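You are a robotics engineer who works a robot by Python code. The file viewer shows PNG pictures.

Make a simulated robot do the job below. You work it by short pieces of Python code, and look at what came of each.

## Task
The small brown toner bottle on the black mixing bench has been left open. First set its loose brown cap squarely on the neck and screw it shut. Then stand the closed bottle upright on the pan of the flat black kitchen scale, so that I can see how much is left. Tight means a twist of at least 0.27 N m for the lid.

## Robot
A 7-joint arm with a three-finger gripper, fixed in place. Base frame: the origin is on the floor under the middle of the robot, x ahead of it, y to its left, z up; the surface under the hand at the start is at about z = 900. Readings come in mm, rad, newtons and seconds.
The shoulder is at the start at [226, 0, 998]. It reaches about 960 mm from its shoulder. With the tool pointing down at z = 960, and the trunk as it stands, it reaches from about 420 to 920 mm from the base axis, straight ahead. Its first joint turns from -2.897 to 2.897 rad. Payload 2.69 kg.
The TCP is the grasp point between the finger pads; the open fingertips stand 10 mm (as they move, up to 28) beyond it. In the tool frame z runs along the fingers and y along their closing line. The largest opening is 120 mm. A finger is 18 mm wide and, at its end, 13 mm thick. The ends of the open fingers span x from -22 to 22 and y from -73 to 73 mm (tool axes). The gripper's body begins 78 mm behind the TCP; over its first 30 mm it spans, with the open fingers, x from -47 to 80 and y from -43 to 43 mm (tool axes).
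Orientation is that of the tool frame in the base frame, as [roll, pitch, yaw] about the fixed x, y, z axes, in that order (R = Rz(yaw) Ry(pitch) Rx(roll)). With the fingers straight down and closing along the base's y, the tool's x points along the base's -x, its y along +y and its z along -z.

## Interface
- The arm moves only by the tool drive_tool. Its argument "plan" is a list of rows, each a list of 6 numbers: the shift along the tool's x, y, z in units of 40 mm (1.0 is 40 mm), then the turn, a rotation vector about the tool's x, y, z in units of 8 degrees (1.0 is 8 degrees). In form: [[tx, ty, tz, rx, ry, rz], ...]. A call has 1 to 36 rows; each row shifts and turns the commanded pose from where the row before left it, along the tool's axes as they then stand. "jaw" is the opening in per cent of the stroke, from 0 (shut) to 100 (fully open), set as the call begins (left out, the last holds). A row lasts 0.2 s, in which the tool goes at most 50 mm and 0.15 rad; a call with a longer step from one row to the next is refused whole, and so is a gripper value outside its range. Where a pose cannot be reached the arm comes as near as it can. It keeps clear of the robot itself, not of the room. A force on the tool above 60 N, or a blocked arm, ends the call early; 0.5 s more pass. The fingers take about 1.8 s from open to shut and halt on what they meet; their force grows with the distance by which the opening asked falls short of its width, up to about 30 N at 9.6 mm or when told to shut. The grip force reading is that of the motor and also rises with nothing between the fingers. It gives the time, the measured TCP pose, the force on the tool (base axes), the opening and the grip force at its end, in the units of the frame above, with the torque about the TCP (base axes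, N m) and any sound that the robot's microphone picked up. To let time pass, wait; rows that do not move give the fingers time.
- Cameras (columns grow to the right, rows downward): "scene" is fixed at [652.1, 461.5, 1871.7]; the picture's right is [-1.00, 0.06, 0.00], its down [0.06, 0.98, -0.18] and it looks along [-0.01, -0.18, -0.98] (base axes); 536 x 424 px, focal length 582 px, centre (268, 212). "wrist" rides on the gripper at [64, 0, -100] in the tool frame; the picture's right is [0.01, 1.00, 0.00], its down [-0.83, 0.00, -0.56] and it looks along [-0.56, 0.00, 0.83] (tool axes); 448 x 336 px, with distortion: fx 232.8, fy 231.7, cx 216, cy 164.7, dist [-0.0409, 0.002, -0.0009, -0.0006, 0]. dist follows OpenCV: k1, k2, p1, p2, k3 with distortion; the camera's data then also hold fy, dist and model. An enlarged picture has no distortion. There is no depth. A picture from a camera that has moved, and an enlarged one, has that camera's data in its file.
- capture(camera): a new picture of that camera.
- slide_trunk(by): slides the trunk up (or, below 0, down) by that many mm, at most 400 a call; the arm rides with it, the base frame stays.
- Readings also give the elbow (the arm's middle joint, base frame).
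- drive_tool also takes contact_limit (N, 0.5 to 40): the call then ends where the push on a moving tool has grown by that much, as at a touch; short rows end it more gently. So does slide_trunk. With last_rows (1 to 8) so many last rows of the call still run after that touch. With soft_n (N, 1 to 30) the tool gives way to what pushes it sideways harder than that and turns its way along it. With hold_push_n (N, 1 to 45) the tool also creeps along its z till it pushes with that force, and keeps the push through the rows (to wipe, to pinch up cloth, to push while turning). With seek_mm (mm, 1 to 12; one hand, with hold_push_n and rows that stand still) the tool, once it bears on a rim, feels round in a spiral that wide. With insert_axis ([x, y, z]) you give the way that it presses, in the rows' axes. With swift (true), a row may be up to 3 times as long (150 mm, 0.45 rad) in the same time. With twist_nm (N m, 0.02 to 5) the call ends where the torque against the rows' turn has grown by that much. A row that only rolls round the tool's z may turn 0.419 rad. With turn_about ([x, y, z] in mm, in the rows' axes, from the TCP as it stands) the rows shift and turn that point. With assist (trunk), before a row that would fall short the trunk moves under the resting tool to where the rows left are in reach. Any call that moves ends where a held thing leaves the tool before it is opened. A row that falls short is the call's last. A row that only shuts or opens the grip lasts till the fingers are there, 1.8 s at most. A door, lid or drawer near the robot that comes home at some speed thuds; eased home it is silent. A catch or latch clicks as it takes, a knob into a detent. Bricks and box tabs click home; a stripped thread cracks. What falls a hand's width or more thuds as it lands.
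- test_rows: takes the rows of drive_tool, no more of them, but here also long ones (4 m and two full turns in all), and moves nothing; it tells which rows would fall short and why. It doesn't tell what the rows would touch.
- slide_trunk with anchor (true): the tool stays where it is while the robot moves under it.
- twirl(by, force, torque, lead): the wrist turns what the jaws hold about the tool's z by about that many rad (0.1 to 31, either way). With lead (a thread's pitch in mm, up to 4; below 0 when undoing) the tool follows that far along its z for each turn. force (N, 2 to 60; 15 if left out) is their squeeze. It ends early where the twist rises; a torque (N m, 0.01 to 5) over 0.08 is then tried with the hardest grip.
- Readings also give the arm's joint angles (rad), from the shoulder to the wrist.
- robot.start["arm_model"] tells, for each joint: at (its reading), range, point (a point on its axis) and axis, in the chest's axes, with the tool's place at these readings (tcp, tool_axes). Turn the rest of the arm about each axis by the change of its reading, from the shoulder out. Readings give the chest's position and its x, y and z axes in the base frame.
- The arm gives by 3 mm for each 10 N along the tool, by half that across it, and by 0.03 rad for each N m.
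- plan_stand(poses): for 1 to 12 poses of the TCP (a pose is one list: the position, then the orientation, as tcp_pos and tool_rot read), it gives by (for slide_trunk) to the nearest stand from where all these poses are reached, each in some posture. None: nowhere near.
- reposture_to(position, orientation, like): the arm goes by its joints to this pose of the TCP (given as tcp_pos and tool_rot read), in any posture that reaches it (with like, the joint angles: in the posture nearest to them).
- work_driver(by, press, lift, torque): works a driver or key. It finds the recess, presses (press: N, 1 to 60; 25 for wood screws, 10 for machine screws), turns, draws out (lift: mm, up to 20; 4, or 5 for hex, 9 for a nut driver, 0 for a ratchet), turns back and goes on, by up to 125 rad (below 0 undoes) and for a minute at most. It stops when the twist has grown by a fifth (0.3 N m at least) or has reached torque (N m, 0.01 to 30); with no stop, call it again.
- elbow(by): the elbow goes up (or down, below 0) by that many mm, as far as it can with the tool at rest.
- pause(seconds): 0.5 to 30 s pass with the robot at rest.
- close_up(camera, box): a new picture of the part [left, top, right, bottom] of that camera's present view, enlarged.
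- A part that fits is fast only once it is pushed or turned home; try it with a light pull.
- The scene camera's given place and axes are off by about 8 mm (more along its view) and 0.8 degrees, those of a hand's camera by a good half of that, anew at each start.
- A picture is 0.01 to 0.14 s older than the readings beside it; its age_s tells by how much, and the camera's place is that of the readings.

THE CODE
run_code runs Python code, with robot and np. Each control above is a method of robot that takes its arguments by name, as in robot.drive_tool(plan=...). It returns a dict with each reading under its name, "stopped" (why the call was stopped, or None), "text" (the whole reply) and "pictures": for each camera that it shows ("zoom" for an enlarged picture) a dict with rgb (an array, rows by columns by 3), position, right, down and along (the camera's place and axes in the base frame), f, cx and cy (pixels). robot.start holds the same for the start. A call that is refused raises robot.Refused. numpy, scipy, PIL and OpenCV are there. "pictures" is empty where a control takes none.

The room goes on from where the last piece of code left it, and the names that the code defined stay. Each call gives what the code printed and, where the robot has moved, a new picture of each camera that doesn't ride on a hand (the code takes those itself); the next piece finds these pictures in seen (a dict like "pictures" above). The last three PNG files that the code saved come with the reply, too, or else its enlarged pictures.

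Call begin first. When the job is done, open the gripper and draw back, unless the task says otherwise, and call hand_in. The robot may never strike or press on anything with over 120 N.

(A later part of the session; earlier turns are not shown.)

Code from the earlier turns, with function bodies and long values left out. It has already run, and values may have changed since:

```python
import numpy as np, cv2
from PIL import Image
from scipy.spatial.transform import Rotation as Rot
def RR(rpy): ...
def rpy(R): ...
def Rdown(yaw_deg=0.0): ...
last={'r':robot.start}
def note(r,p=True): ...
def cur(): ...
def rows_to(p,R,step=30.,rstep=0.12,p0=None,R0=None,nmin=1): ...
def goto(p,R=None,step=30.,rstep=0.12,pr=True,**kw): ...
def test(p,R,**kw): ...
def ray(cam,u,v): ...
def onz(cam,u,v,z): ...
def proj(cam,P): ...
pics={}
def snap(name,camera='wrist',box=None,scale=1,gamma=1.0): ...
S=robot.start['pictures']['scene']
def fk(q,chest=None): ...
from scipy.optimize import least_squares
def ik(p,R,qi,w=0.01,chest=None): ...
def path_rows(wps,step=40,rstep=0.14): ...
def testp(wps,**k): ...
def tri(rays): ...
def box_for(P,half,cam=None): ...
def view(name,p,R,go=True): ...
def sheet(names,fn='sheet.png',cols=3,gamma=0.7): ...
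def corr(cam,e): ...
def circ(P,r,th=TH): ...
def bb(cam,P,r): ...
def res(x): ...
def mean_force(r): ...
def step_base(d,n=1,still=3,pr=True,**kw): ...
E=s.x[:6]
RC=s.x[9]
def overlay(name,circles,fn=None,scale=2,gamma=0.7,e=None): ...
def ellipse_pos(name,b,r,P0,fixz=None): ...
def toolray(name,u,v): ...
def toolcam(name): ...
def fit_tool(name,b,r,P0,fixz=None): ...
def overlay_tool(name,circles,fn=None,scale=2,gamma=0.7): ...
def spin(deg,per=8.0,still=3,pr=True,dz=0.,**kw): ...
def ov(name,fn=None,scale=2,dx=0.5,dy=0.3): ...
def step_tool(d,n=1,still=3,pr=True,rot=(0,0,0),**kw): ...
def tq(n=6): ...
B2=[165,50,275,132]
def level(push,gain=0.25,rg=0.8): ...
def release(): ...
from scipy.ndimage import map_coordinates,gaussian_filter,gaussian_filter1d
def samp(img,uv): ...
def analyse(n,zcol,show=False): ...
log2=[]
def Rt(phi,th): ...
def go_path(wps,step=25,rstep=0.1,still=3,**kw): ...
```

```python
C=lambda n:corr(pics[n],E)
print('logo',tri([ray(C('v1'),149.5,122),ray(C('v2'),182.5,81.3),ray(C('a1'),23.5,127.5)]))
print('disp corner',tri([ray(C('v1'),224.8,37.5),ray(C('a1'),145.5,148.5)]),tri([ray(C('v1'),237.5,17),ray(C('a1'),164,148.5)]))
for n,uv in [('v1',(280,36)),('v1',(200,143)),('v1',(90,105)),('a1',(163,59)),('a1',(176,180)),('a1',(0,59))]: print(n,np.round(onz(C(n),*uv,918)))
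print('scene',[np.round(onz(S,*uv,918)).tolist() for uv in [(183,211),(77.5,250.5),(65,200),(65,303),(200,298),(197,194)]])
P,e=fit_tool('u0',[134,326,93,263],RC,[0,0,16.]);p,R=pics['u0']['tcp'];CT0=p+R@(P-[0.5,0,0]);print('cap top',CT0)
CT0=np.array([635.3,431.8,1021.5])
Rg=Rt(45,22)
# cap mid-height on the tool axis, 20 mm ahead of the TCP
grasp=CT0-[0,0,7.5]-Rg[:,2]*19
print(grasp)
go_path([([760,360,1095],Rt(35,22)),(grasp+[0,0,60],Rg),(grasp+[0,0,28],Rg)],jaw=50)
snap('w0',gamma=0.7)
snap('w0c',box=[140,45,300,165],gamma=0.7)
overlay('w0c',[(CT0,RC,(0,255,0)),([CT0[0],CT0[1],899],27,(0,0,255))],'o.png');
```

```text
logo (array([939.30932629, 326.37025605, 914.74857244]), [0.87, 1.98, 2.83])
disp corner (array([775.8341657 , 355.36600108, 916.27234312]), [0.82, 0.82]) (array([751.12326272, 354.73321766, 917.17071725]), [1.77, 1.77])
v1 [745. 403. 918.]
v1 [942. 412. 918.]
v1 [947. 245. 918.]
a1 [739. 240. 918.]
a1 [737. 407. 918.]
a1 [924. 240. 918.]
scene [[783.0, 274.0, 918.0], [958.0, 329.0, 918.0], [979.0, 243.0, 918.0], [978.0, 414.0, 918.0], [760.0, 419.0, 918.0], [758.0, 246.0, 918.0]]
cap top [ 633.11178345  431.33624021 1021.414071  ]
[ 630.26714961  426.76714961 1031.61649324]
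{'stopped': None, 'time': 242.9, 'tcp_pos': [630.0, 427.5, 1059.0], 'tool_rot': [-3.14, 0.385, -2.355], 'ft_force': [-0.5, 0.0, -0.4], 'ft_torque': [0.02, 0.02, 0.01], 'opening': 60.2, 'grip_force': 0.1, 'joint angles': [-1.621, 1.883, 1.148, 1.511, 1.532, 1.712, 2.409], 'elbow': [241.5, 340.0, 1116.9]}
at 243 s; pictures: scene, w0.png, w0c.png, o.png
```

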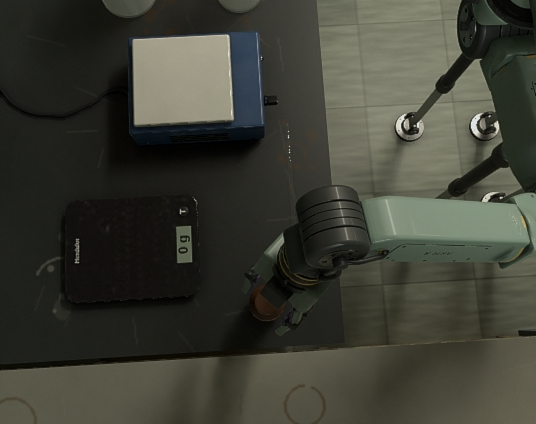

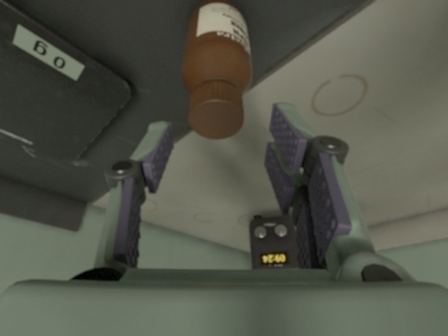

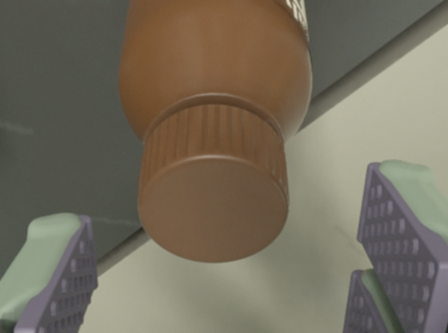

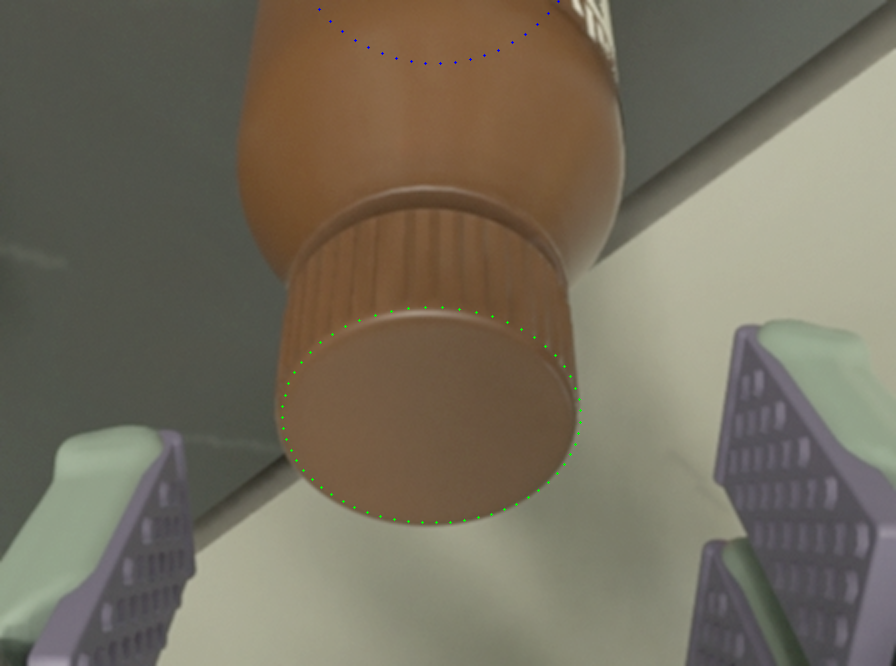

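```python
def fit_tilt(name,b,r=RC,P0=(10,0,35)):
    c=toolcam(name);R=pics[name]['tcp'][1];ring=circ([0,0,0],r)@R
    def f(P):
        uv=proj(c,P+ring);return np.array([uv[:,0].min(),uv[:,0].max(),uv[:,1].min(),uv[:,1].max()])-b
    s=least_squares(f,np.array(P0,float));return s.x,s.fun
P,e=fit_tilt('w0c',np.array([138,289,153.5,262]));print(P,e)
R=cur()[1];dn=R.T@np.array([0,0,-1.]);mid=P+7.5*dn;print('cap mid in tool',mid)
d=mid-np.array([0.5,0.2,19]);print(d,R@d)
lat=d-dn*(d@dn)
step_tool(lat,n=2,still=1)
step_tool(d-lat,n=9,contact_limit=3)
snap('x0c',box=[140,65,300,185],gamma=0.7);
```

```text
[ 6.39461762 -2.53965277 36.20150608] [ 0.138132   -0.1382924  -0.17437447  0.21221465]
cap mid in tool [ 9.21131115 -2.52858225 43.15248551]
[ 8.71131115 -2.72858225 24.15248551] [  2.66195464  -1.24955407 -25.65204224]
None [631.9, 425.7, 1059.3] [-3.14, 0.385, -2.355] F None [0.4, -0.1, -0.1] T [0.03, 0.01, 0.04] 60.2 0.1
None [631.4, 425.0, 1034.6] [-3.14, 0.385, -2.355] F [0.04, -0.15, -0.08] [-0.2, 0.4, 0.2] T [-0.01, 0.0, -0.03] 60.2 0.0
at 246 s; pictures: scene, x0c.png
```

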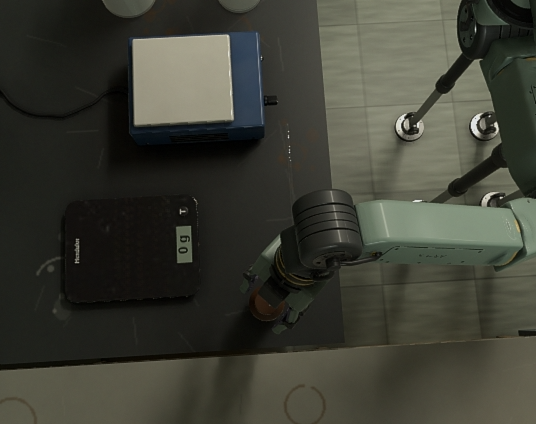

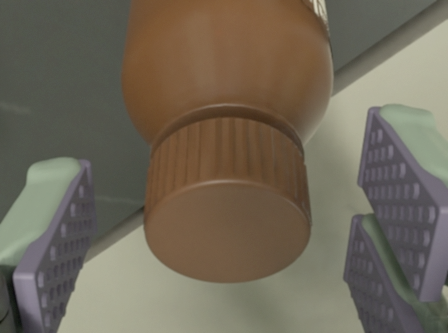

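```python
P,e=fit_tilt('x0c',np.array([144,311,179,282]),P0=(0,0,12));print(P,e,P+7.5*dn)
step_tool([0,0,0],still=3,jaw=33)
step_tool([0,0,0],still=3,jaw=26)
step_tool([0,0,0],still=3,jaw=0)
snap('x1',gamma=0.7)
r=step_base([0,0,12],n=6,still=5)
snap('x2',gamma=0.7)
snap('x2c',box=[140,65,300,185],gamma=0.7)
sheet(['x1','x2','x2c'])
```

```text
[-2.02107456  0.50727573 14.37937199] [ 0.12889537 -0.12760442 -0.18659872  0.231667  ] [ 0.79561897  0.51834625 21.33035142]
None [631.4, 425.0, 1034.7] [-3.14, 0.385, -2.355] F [0.0, 0.01, 0.08] [-0.3, -0.8, -0.4] T [-0.02, 0.0, 0.02] 40.1 0.2
None [631.4, 425.0, 1034.7] [-3.14, 0.385, -2.355] F [-0.02, -0.02, -0.35] [-0.7, 0.5, -0.4] T [0.01, -0.03, 0.02] 34.7 9.5
None [631.3, 425.1, 1034.7] [-3.14, 0.385, -2.355] F [-0.07, 0.14, -0.11] [-0.3, 0.3, 0.1] T [-0.02, -0.02, -0.03] 34.7 28.7
None [630.7, 425.3, 1047.2] [-3.139, 0.383, -2.356] F [0.08, -0.02, 0.08] [0.1, -1.1, -0.4] T [-0.01, 0.01, -0.03] 35.2 20.0
at 253 s; pictures: scene, x2.png, x2c.png, sheet.png
```

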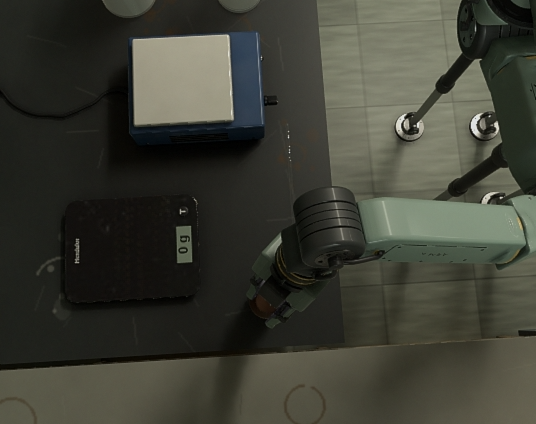

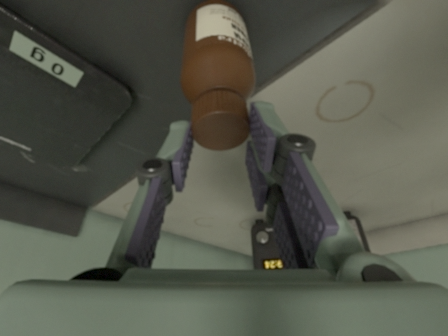

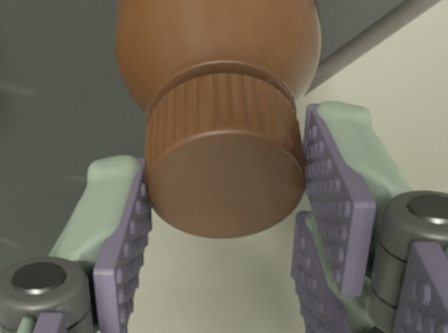

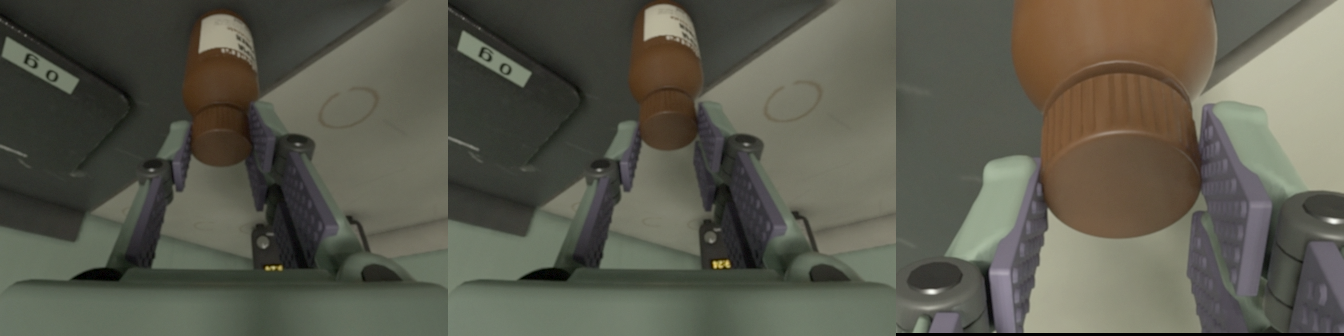

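```python
print(last['r']['text'])
for i in range(3):
    r=note(robot.pause(seconds=0.5),False);print(r['mean force'],r['ft_torque'],r['opening'],r['grip_force'])
step_tool([0,0,0],still=5,jaw=60)
snap('y0',gamma=0.7)
snap('y0c',box=[140,0,320,135],gamma=0.7)
snap('y0d',box=[160,70,280,160],gamma=0.7)
snap('y0s',camera='scene',box=[225,268,313,336],gamma=0.6)
sheet(['y0','y0c','y0d','y0s'],cols=2)
```

```text
time: 252.5
tcp_pos: [630.7, 425.3, 1047.2]
tool_rot: [-3.139, 0.383, -2.356]
ft_force: [0.1, -1.1, -0.4]
mean force: [0.08, -0.02, 0.08]
ft_torque: [-0.01, 0.01, -0.03]
opening: 35.2
grip_force: 20.0
joint angles: [-1.625, 1.869, 1.161, 1.534, 1.541, 1.696, 2.395]
elbow: [240.2, 342.3, 1112.5]
joints allow a turn about the tool's z of: [0.524, -5.236]
trunk travel left (down, up): [-574.0, 39.0]
chest position: [126.6, -0.6, 996.7]
chest axes: [[1.0, 0.0, 0.0], [0.0, 1.0, 0.0], [0.0, 0.0, 1.0]]
[0.41, -0.08, 0.26] [0.01, -0.03, -0.01] 35.2 30.2
[0.48, -0.13, 0.04] [0.01, 0.0, 0.01] 35.2 30.0
[0.17, -0.69, 0.45] [-0.04, -0.03, 0.0] 35.2 29.6
None [630.7, 425.2, 1047.2] [-3.139, 0.383, -2.356] F [-0.06, -0.22, 0.08] [0.6, -0.1, -0.1] T [0.02, -0.01, 0.02] 72.1 0.1
at 256 s; pictures: scene, y0d.png, y0s.png, sheet.png
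```

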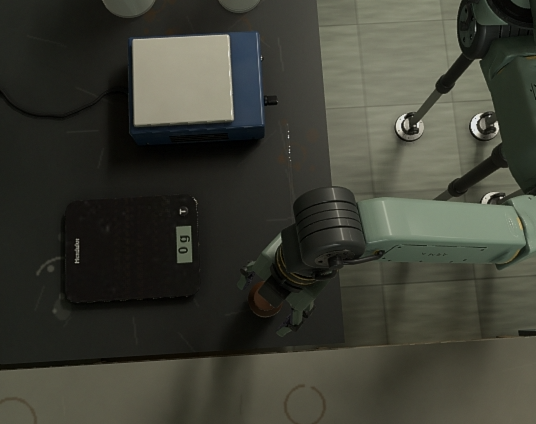

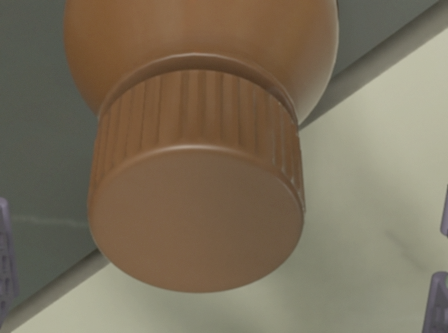

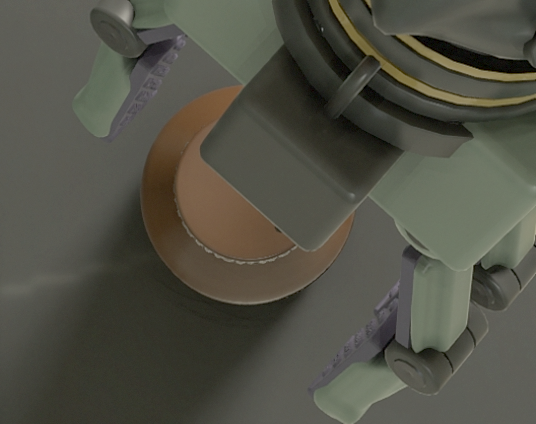

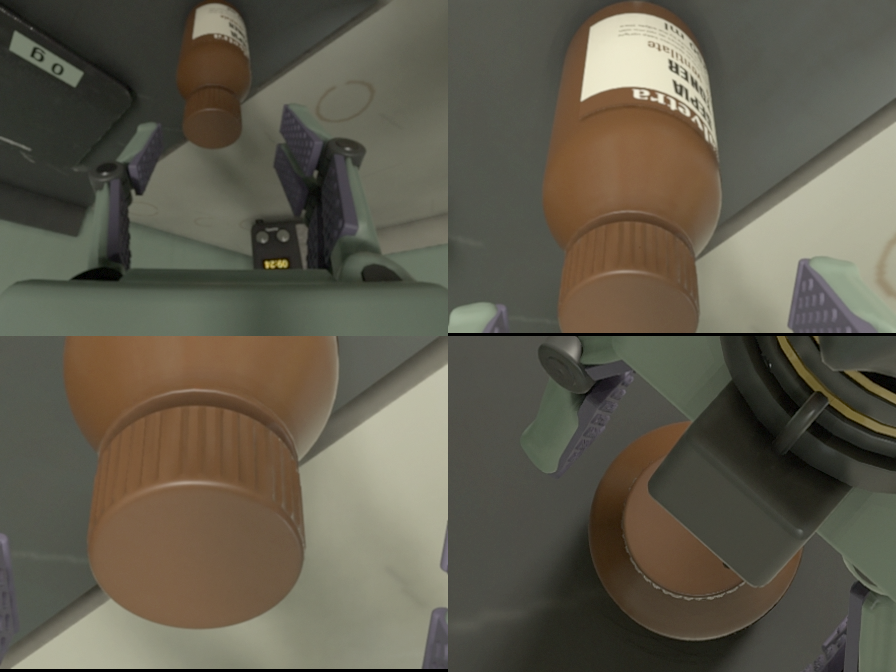

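```python
P,e=fit_tilt('y0d',np.array([88,305,143,293]));p,R=pics['y0d']['tcp'];CT1=p+R@P;print(P,e,CT1)
go_path([(p+[0,0,30],R),([CT1[0],CT1[1],1078],Rdown(80))],jaw=60)
go_path([([CT1[0],CT1[1],1040],Rdown(80))],step=8,contact_limit=3)
snap('z0',box=[150,85,290,190],gamma=0.7)
snap('z1',box=B2,gamma=0.7)
sheet(['z0','z1'],cols=2)
```

```text
[ 5.62344312 -4.72095269 23.6327797 ] [-0.06090508  0.06095522  0.07991372 -0.09864471] [ 636.63510324  424.37303267 1023.18938864]
{'stopped': None, 'time': 259.1, 'tcp_pos': [637.3, 425.1, 1078.8], 'tool_rot': [3.135, 0.004, -1.741], 'ft_force': [-0.4, -0.5, 0.4], 'ft_torque': [0.0, 0.01, -0.01], 'opening': 72.1, 'grip_force': 0.0, 'joint angles': [-1.333, 2.0, 1.321, 0.962, 1.34, 2.011, 2.009], 'elbow': [335.1, 305.6, 1156.9]}
{'stopped': None, 'time': 261.4, 'tcp_pos': [636.0, 424.3, 1038.7], 'tool_rot': [-3.138, -0.002, -1.743], 'ft_force': [0.6, -0.7, 0.2], 'ft_torque': [-0.02, 0.01, -0.01], 'opening': 72.1, 'grip_force': 0.0, 'joint angles': [-1.395, 1.936, 1.318, 1.093, 1.339, 1.95, 1.953], 'elbow': [317.4, 322.0, 1133.1]}
at 261 s; pictures: scene, z0.png, z1.png, sheet.png
```

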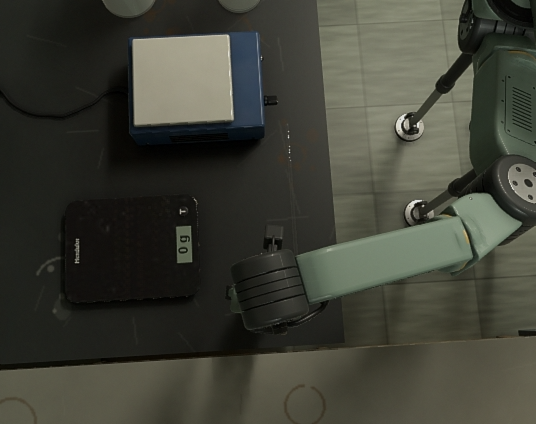

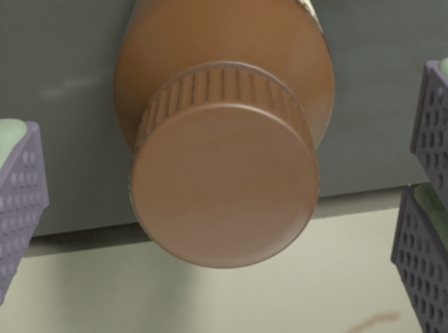

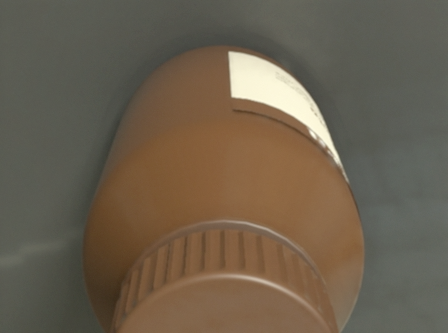

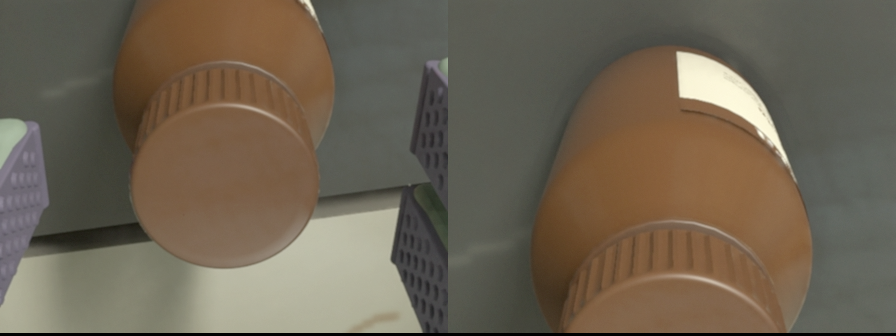

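```python
zc={'o1':34,'r1':35,'t0':35,'t2':31,'u1':34,'z1':35}
out={n:analyse(n,z) for n,z in zc.items()}
img=np.zeros((len(zc)*70,1600,3),np.uint8)
for i,(n,o) in enumerate(out.items()):
    print(n,np.round(o['pc'],2),np.round(o['pb'],2),round(o['la'],1))
    x=np.arange(-40,40,0.05)+0
    v=np.interp(x+o['la'],o['A'],o['rib']-gaussian_filter1d(o['rib'],50),left=0,right=0)
    img[i*70:i*70+66]=np.clip(128+v/np.std(v)*45,0,255)[None,:,None]
    cv2.putText(img,n,(5,i*70+30),0,1,(255,0,0),2)
for k in range(0,1600,100): img[:,k]=(0,255,0)
Image.fromarray(img).save('o.png')
P,e=fit_tool('z0',[131,319,99,268],RC,[0,0,16.]);print(P,e)
p,R=pics['z0']['tcp'];CT2=p+R@(P-[0.5,0,0]);print(CT2)
```

```text
o1 [0.68 0.9 ] [-0.94  1.2 ] -19.0
r1 [1.07 1.27] [-0.26  1.55] 0.3
t0 [ 1.85 -0.97] [1.13 0.27] 23.8
t2 [2.48 0.38] [0.7  0.11] 16.4
u1 [2.83 0.56] [1.69 0.57] 16.6
z1 [ 0.78 -0.08] [-1.02  0.8 ] 1.8
[ 0.11 -0.07 16.91] [-0.7  0.7  0.8 -0.9]
[ 636.18985013  424.62850718 1021.78961443]
at 261 s; pictures: o.png
```

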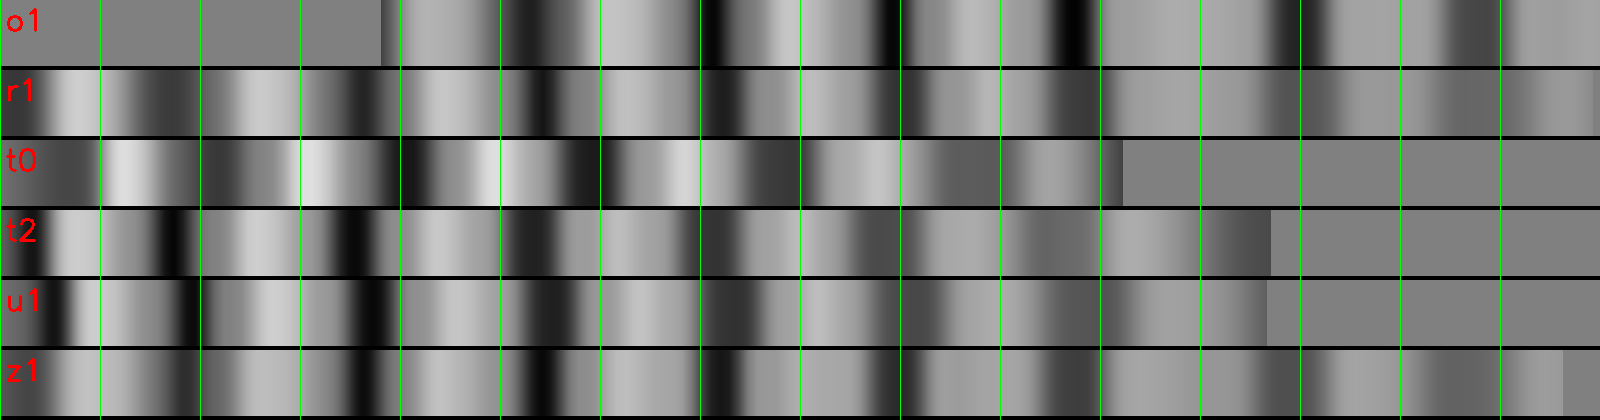

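```python
go_path([([636,424,1080],Rdown(80))],step=15)
Rflip=np.diag([-1.,-1,1])
def Rb(phi,th): return Rt(phi,th)@Rflip
B0=np.array([636.2,424.6,953.])
for phi,th in [(15,55),(25,55),(0,60),(15,60),(30,50)]:
    Rg=Rb(phi,th);g=B0-Rg[:,2]*8;pre=g-Rg[:,2]*85
    Rp=Rb(20,th);pl=np.array([850,326,970.])-Rp[:,2]*8
    print(phi,th,np.round(pre))
    testp([([620,410,1085],Rdown(180+phi)),([570,400,1075],Rb(phi,th/2)),(pre,Rg),(g,Rg),(g+[0,0,55],Rg),(pl+[0,0,38],Rp),(pl,Rp),(pl-Rp[:,2]*90,Rp)],step=100,rstep=0.3)
```

```text
{'stopped': None, 'time': 262.7, 'tcp_pos': [635.4, 422.9, 1080.2], 'tool_rot': [-3.138, -0.002, -1.743], 'ft_force': [1.0, 0.6, -0.6], 'ft_torque': [-0.03, -0.01, -0.03], 'opening': 72.1, 'grip_force': 0.0, 'joint angles': [-1.342, 2.0, 1.311, 0.972, 1.332, 2.011, 2.002], 'elbow': [333.6, 308.1, 1157.5]}
15 55 [ 563.  405. 1006.]
18 would fall short: row 6, 7 (row 6: the arm would meet the robot's body; short by 2.0 mm and 0.14 rad; another posture of the arm reaches the last pose; with assist the robot looks for a place from which the rows are in reach)
25 55 [ 567.  392. 1006.]
19 would fall short: row 7, 8 (row 7: the arm would meet the robot's body; short by 2.0 mm and 0.209 rad; another posture of the arm reaches the last pose; with assist the robot looks for a place from which the rows are in reach)
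0 60 [ 556.  425. 1000.]
17 would fall short: row 5, 6 (row 5: the arm would meet the robot's body; short by 1.0 mm and 0.087 rad; another posture of the arm reaches the last pose; with assist the robot looks for a place from which the rows are in reach)
15 60 [ 558.  404. 1000.]
18 would fall short: row 6, 7, 11 (row 6: the arm would meet the robot's body; short by 2.0 mm and 0.14 rad; another posture of the arm reaches the last pose; with assist the robot looks for a place from which the rows are in reach)
30 50 [ 575.  389. 1013.]
19 would fall short: row 7, 8 (row 7: the arm would meet the robot's body; short by 2.0 mm and 0.227 rad; another posture of the arm reaches the last pose; with assist the robot looks for a place from which the rows are in reach)
at 263 s; pictures: scene
```

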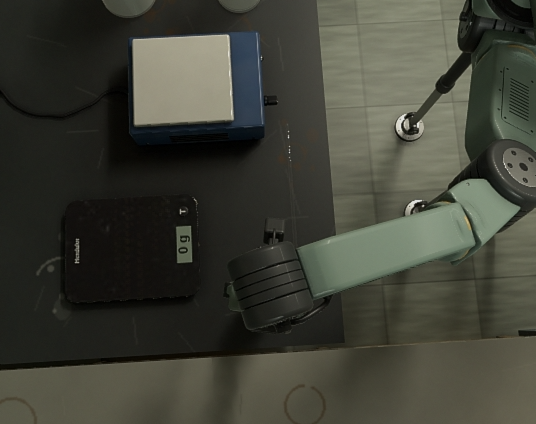

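```python
for phi,th in [(15,45),(15,50),(0,50),(25,45),(0,55)]:
    Rg=Rb(phi,th);g=B0-Rg[:,2]*8
    Rp=Rb(15,th);pl=np.array([850,326,970.])-Rp[:,2]*8
    print(phi,th,np.round(g))
    testp([([636,424,1085],Rdown(180+phi)),(g+[10,0,115],Rb(phi,th*.7)),(g+[0,0,80],Rg),(g,Rg),(g+[0,0,55],Rg),(pl+[0,0,38],Rp),(pl,Rp),(pl-Rp[:,2]*90,Rp)],step=60,rstep=0.25)
```

```text
15 45 [631. 423. 959.]
23 every row is in reach
15 50 [630. 423. 958.]
24 every row is in reach
0 50 [630. 425. 958.]
22 every row is in reach
25 45 [631. 422. 959.]
23 every row is in reach
0 55 [630. 425. 958.]
22 every row is in reach
at 263 s; pictures: scene
```

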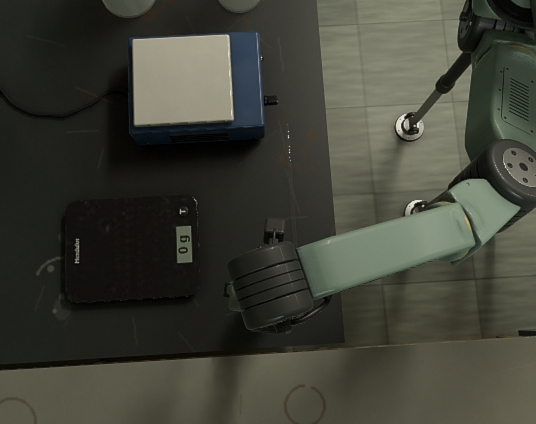

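```python
phi,th=0,55
Rg=Rb(phi,th);g=B0-Rg[:,2]*8
go_path([([636,424,1085],Rdown(180+phi))],rstep=0.13,jaw=88)
go_path([(g+[10,0,115],Rb(phi,th*.7)),(g+[0,0,80],Rg)],step=12,rstep=0.08,contact_limit=5)
snap('A0',scale=2,gamma=0.7)
overlay('A0',[(CT2,RC,(0,255,0)),([CT2[0],CT2[1],899],27,(0,0,255)),([CT2[0],CT2[1],953],27,(255,0,0))],'o.png');
```

```text
{'stopped': None, 'time': 266.2, 'tcp_pos': [637.9, 424.8, 1086.0], 'tool_rot': [-3.14, -0.001, -0.008], 'ft_force': [-1.0, -0.7, 0.2], 'ft_torque': [0.04, 0.01, 0.0], 'opening': 105.2, 'grip_force': 0.0, 'joint angles': [-1.333, 2.033, 1.365, 0.942, 1.292, 1.993, 0.29], 'elbow': [335.2, 301.6, 1162.6]}
{'stopped': None, 'time': 270.2, 'tcp_pos': [628.1, 425.3, 1037.3], 'tool_rot': [-3.129, -0.956, -0.006], 'ft_force': [-0.2, -0.4, 0.8], 'ft_torque': [0.0, 0.04, -0.03], 'opening': 105.2, 'grip_force': 0.0, 'joint angles': [-1.901, 1.48, 1.019, 1.792, 1.438, 1.178, 0.113], 'elbow': [140.1, 349.9, 980.2]}
at 270 s; pictures: scene, A0.png, o.png
```

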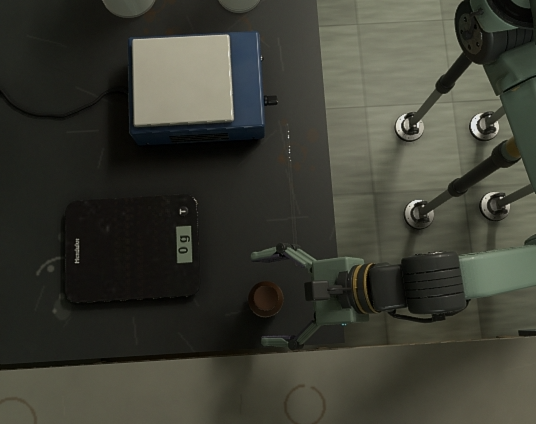

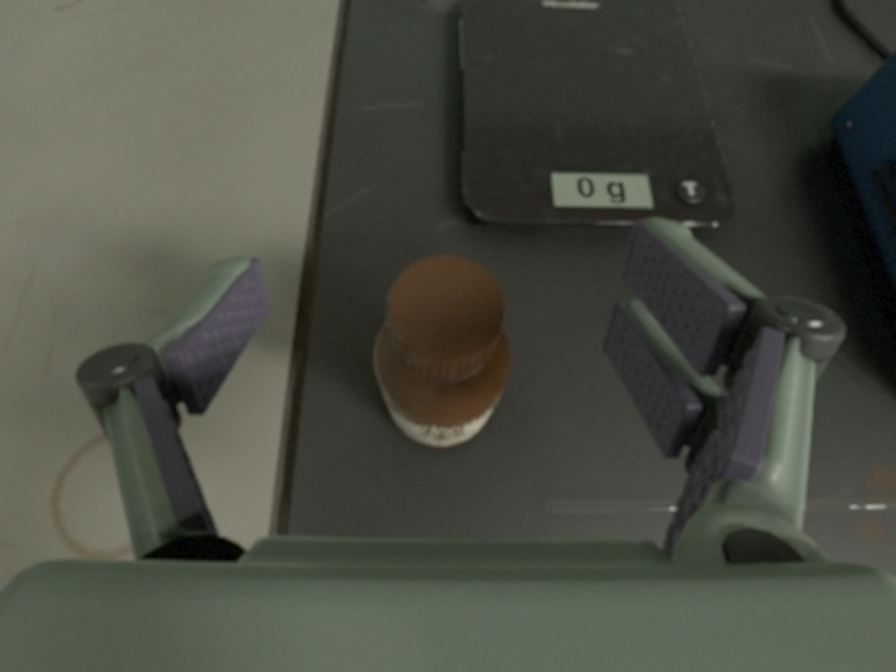

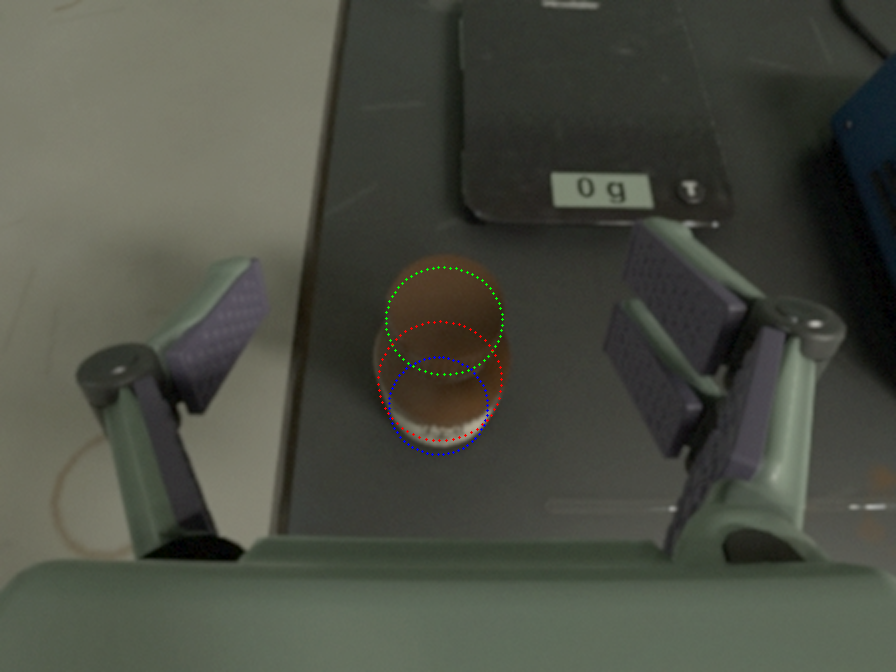

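```python
note(robot.elbow(by=90))
snap('A1c',box=[170,110,277,190],gamma=0.7)
overlay('A1c',[(CT2,RC,(0,255,0))],'o.png');
```

```text
{'stopped': None, 'time': 271.4, 'tcp_pos': [627.8, 425.4, 1037.3], 'tool_rot': [-3.13, -0.953, -0.008], 'ft_force': [-0.4, -0.4, 0.2], 'ft_torque': [-0.01, -0.01, -0.01], 'opening': 105.2, 'grip_force': 0.1, 'joint angles': [-2.016, 1.723, 1.236, 1.794, 1.183, 0.916, 0.194], 'elbow': [100.7, 333.3, 1063.4]}
at 271 s; pictures: scene, A1c.png, o.png
```

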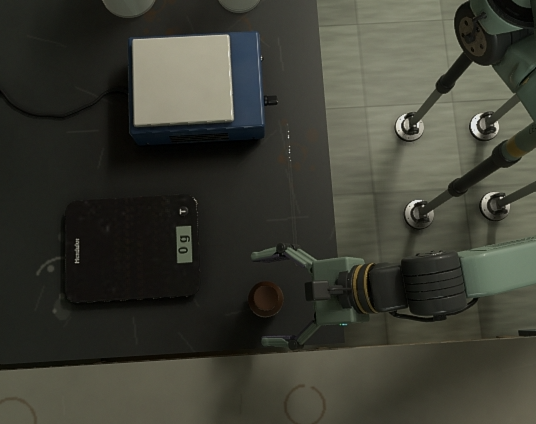

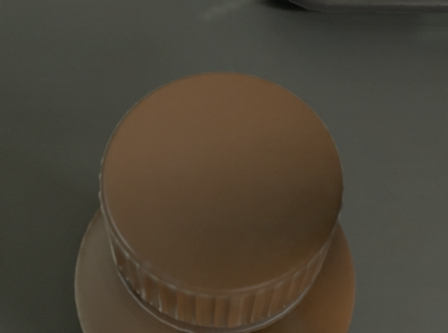

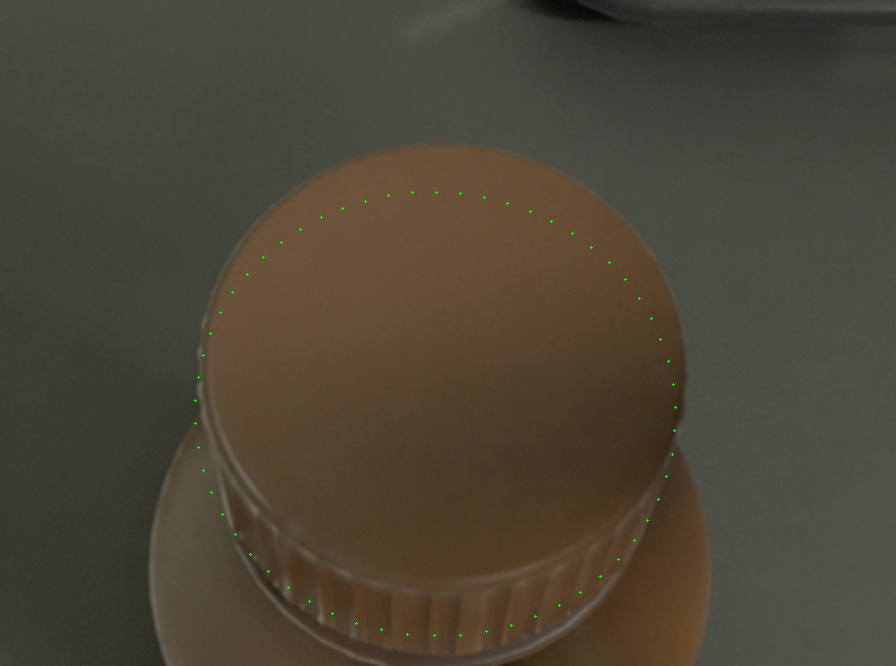

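```python
P,e=fit_tilt('A1c',np.array([99,343,72,296]),P0=(0,0,15));p,R=cur();print(P,e,p+R@P)
dn=R.T@np.array([0,0,-1.]);mid=P+69*dn
d=mid-np.array([0.5,0.0,8]);print(d,R@d)
lat=d-dn*(d@dn)
y=R[:,1];w=np.cross(y,np.array([y[0],y[1],0]));print(w)
step_tool(lat,n=2,still=1,rot=R.T@w*0.8)
t=robot.test_rows(plan=[list(map(float,(d-lat)/16/40))+[0,0,0]]*16)['text'];print(t)
if 'every row' in t:
    r=step_tool(d-lat,n=16,contact_limit=3);print(r['elbow'])
    snap('A2',scale=2,gamma=0.7)
```

```text
[-5.32495431  1.49548694 16.50571547] [-0.10098658  0.10094617  0.11547655 -0.10541209] [ 638.17278313  424.01292854 1023.38915294]
[-62.0707798    1.95880682  48.47060569] [  3.56182211  -1.42532473 -78.68481504]
[-6.71462248e-03 -9.73603142e-06  0.00000000e+00]
None [632.0, 423.1, 1036.6] [3.137, -0.953, 0.007] F None [0.4, 0.1, 0.2] T [0.01, -0.01, 0.02] 105.2 0.1
every row is in reach
None [630.9, 423.9, 958.3] [3.139, -0.953, 0.005] F [0.09, 0.37, -0.1] [0.6, 0.2, 0.2] T [-0.01, 0.01, 0.0] 105.2 0.0
[98.8, 336.3, 1027.8]
at 276 s; pictures: scene, A2.png
```

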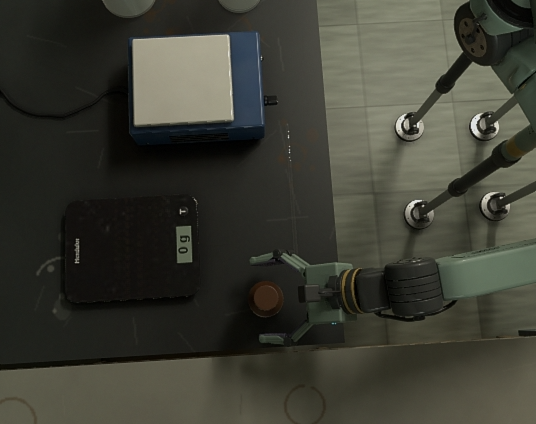

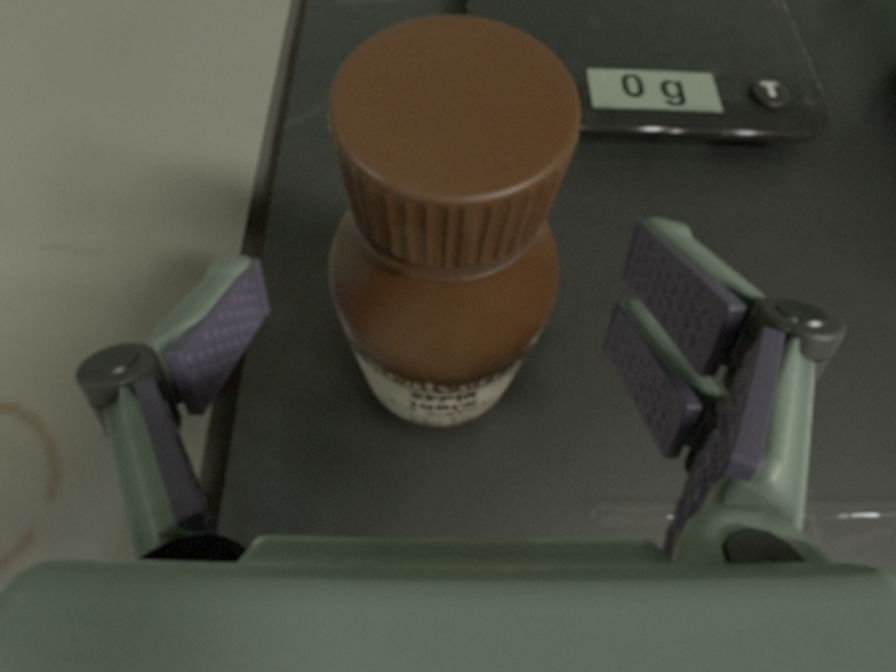

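```python
step_tool([0,0,0],still=4,jaw=52)
step_tool([0,0,0],still=3,jaw=43)
step_tool([0,0,0],still=3,jaw=38)
snap('A3',gamma=0.7)
r=step_base([0,0,12],n=6,still=4)
snap('A4',gamma=0.7)
for i in range(3):
    r=note(robot.pause(seconds=1.0),False);print(r['mean force'],r['ft_torque'],r['opening'],r['grip_force'],r['tcp_pos'])
snap('A5',gamma=0.7)
sheet(['A3','A4','A5'])
```

```text
None [630.9, 423.9, 958.3] [3.139, -0.953, 0.005] F [0.14, -0.03, -0.13] [-0.6, -0.1, -0.3] T [0.02, 0.01, 0.0] 62.4 0.1
None [630.9, 423.9, 958.4] [3.137, -0.953, 0.007] F [0.11, -0.12, 0.36] [-0.1, -1.0, -0.1] T [-0.02, 0.0, -0.03] 53.3 4.4
None [630.9, 423.9, 958.4] [3.137, -0.953, 0.007] F [-0.06, 0.23, -0.13] [-0.2, -0.9, -0.2] T [-0.04, -0.01, 0.0] 53.3 22.8
None [631.1, 423.8, 969.7] [3.137, -0.953, 0.007] F [-0.28, 0.04, -2.42] [0.1, -0.4, -2.5] T [-0.02, 0.05, -0.02] 53.3 22.5
[-0.11, 0.17, -2.4] [0.01, 0.01, -0.01] 53.3 22.6 [631.1, 423.8, 969.6]
[0.15, 0.13, -2.47] [0.0, 0.03, 0.02] 53.3 22.8 [631.1, 423.8, 969.6]
[-0.23, 0.33, -2.06] [0.02, 0.0, 0.01] 53.3 23.1 [631.1, 423.8, 969.6]
at 286 s; pictures: scene, A4.png, A5.png, sheet.png
```

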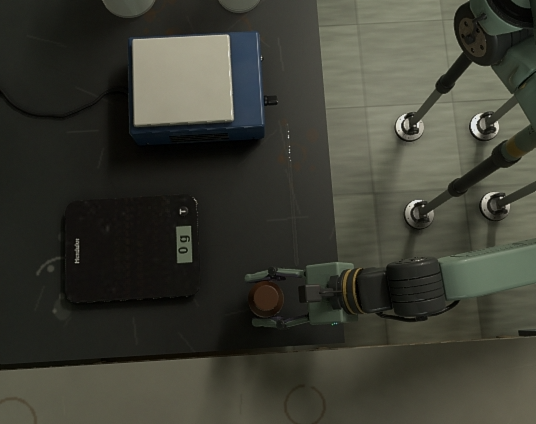

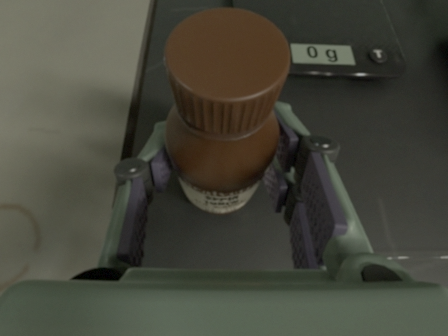

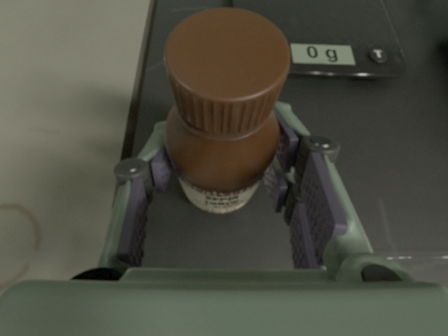

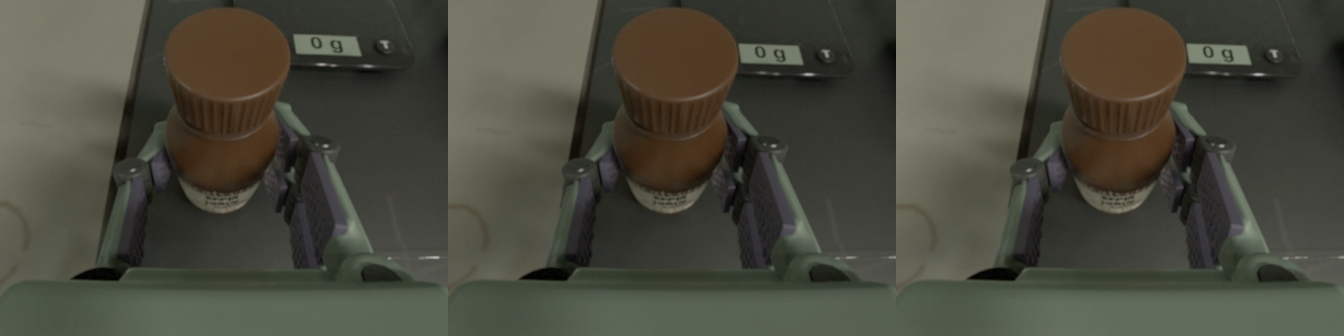

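```python
p,R=cur()
step_base([0,0,38],n=4,still=1)
d=np.array([843.5-631.1,326-423.8,0]);t=R.T@d/16/40
rows=[list(map(float,t))+[0,0,0]]*16
tx=robot.test_rows(plan=rows)['text'];print(tx)
if 'every row' in tx:
    r=step_base(d,n=16,still=4);print(r['elbow'],r['joint angles'])
    snap('A6',scale=2,gamma=0.7)
```

```text
None [631.3, 423.1, 1008.3] [3.14, -0.952, 0.007] F None [-0.7, -0.2, -2.2] T [-0.01, -0.01, 0.0] 53.3 22.4
every row is in reach
None [843.1, 326.0, 1008.9] [3.139, -0.953, 0.007] F [0.45, 0.03, -2.22] [0.6, 1.0, -2.7] T [0.0, 0.01, 0.02] 53.3 22.7
[293.6, 340.2, 1106.1] [-1.478, 1.868, 1.478, 1.583, 1.44, 0.714, -0.208]
at 291 s; pictures: scene, A6.png
```

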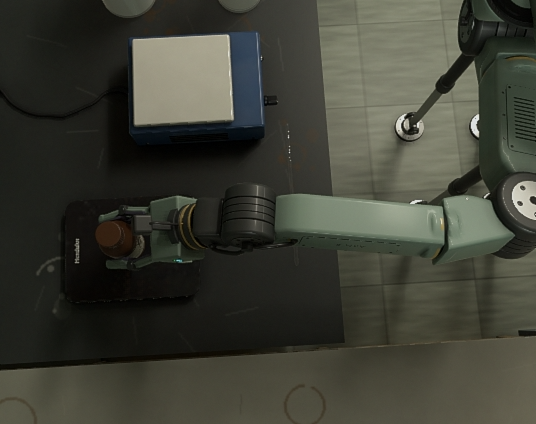

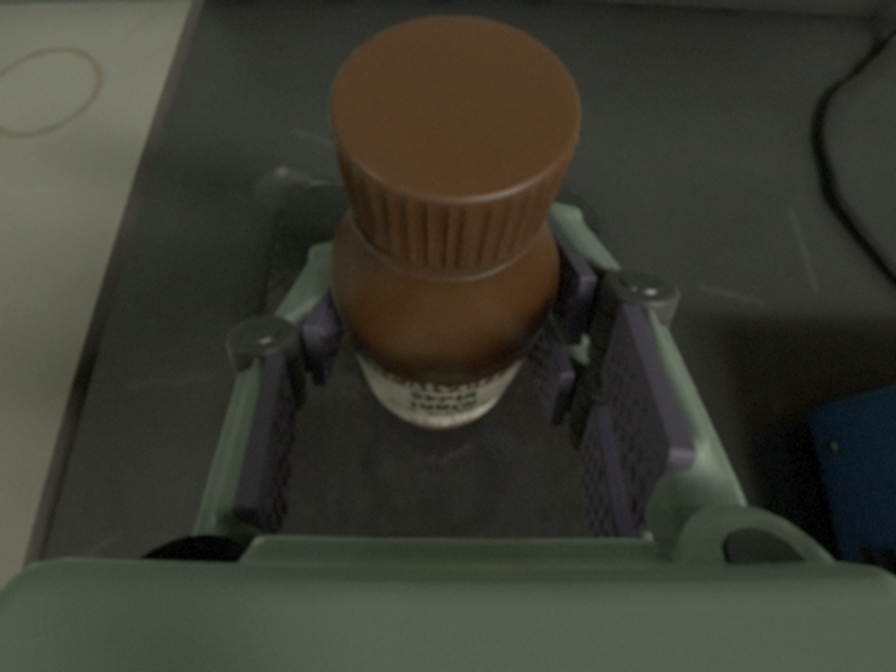

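```python
step_base([0,0,-22],n=6,still=3,contact_limit=2.5)
r=step_base([0,0,-18],n=24,still=0,contact_limit=2.2)
r=note(robot.pause(seconds=0.8),False);print(r['mean force'],r['ft_torque'],r['tcp_pos'],r['tool_rot'])
snap('A7',gamma=0.7)
snap('A7s',camera='scene',box=[40,175,230,325],gamma=0.6);
```

```text
None [843.2, 326.1, 986.8] [3.139, -0.953, 0.007] F [-0.16, -0.12, -2.55] [0.7, -1.1, -2.3] T [0.0, 0.0, 0.0] 53.3 23.0
stopped in row 19: the force on the tool changed by as much as was asked; the commanded pose now lies on the row's line, as far along as the tool got [843.7, 326.4, 977.7] [3.138, -0.951, 0.008] F None [-0.2, -1.3, -2.4] T [0.03, 0.01, -0.03] 53.3 22.5
[0.04, -0.14, -2.73] [0.01, 0.0, 0.02] [843.7, 326.5, 978.0] [3.137, -0.954, 0.009]
at 299 s; pictures: scene, A7.png, A7s.png
```

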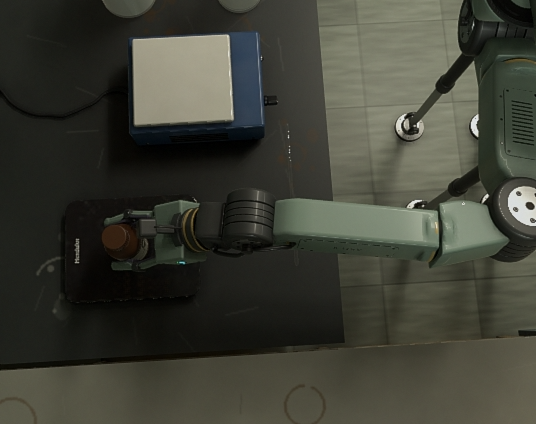

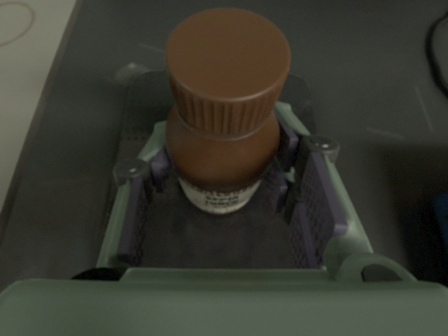

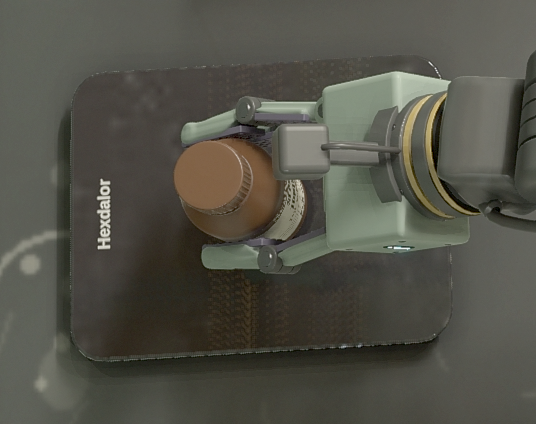

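```python
ok=False
for i in range(10):
    r=step_base([0,0,-0.6],n=1,still=4)
    if r['mean force'][2]>-0.4: ok=True;break
if ok:
    step_tool([0,0,0],still=3,jaw=47)
    step_tool([0,0,0],still=4,jaw=80)
snap('A8',scale=2,gamma=0.7);
```

```text
None [843.7, 325.2, 976.4] [3.137, -0.954, 0.009] F [0.44, -0.31, -0.53] [0.8, 1.1, -0.9] T [-0.02, -0.02, -0.01] 53.3 18.5
None [843.7, 325.1, 976.4] [3.139, -0.954, 0.007] F [0.26, -0.16, 1.91] [0.2, 0.5, 2.3] T [-0.01, -0.02, 0.02] 53.3 18.2
None [843.7, 325.1, 976.3] [3.137, -0.954, 0.009] F [0.19, -0.26, 0.2] [-0.2, 0.6, 0.1] T [0.03, 0.0, -0.01] 56.9 0.0
None [843.7, 325.2, 976.3] [3.137, -0.954, 0.009] F [0.04, 0.04, -0.07] [0.2, -0.6, -0.2] T [0.01, 0.01, 0.01] 96.0 0.1
at 305 s; pictures: scene, A8.png
```

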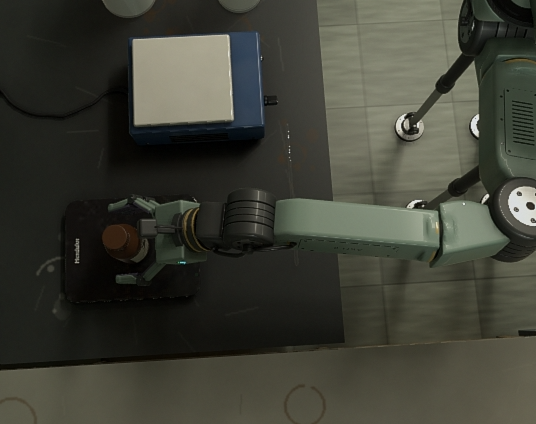

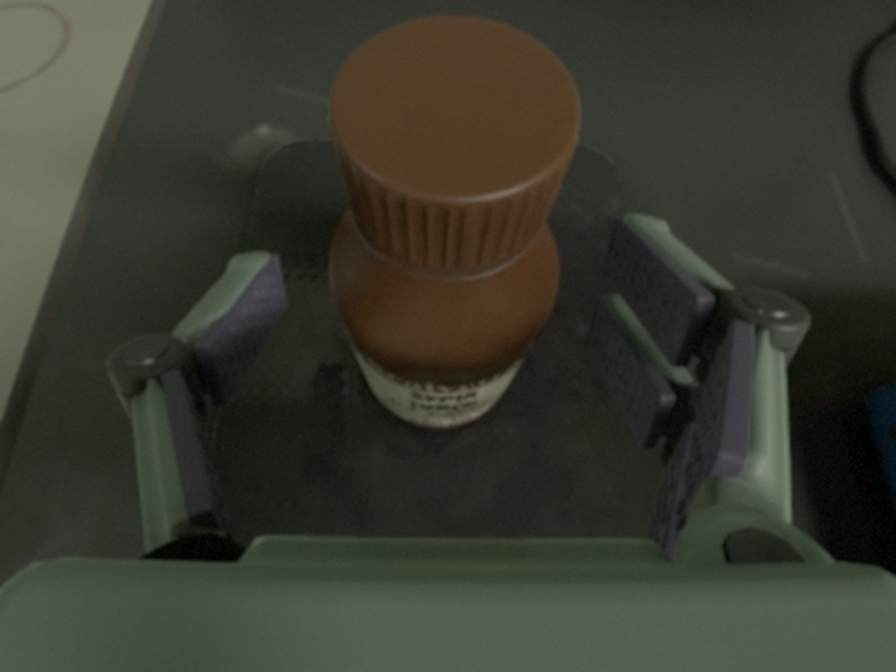

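```python
p,R=cur()
go_path([(p-R[:,2]*90,R)],step=12,jaw=100,contact_limit=4)
go_path([([715,345,1075],R)],step=20)
note(robot.pause(seconds=3),False)
snap('F0',gamma=0.7)
snap('F1',box=[120,30,340,195],gamma=0.7)
snap('F2',camera='scene',box=[40,175,230,325],gamma=0.6)
now=robot.capture(camera='scene')['pictures']['scene']['rgb']
a=(255*(S['rgb']/255.)**0.6).astype(np.uint8);b=(255*(now/255.)**0.6).astype(np.uint8)
Image.fromarray(np.hstack([a,b])).save('cmp.png')
```

```text
{'stopped': None, 'time': 309.6, 'tcp_pos': [770.1, 322.6, 1026.1], 'tool_rot': [3.137, -0.954, 0.009], 'ft_force': [0.3, -0.8, 0.4], 'ft_torque': [-0.01, 0.01, -0.02], 'opening': 120.0, 'grip_force': 0.0, 'joint angles': [-1.689, 1.888, 1.391, 1.789, 1.403, 0.73, -0.225], 'elbow': [219.0, 341.0, 1116.4]}
{'stopped': None, 'time': 311.0, 'tcp_pos': [713.3, 347.8, 1074.4], 'tool_rot': [3.137, -0.954, 0.009], 'ft_force': [-0.5, -0.4, 0.3], 'ft_torque': [-0.02, 0.0, 0.02], 'opening': 120.0, 'grip_force': 0.1, 'joint angles': [-1.824, 1.88, 1.25, 1.794, 1.262, 0.848, -0.091], 'elbow': [173.8, 336.5, 1115.3]}
at 314 s; pictures: scene, F1.png, F2.png, cmp.png
```

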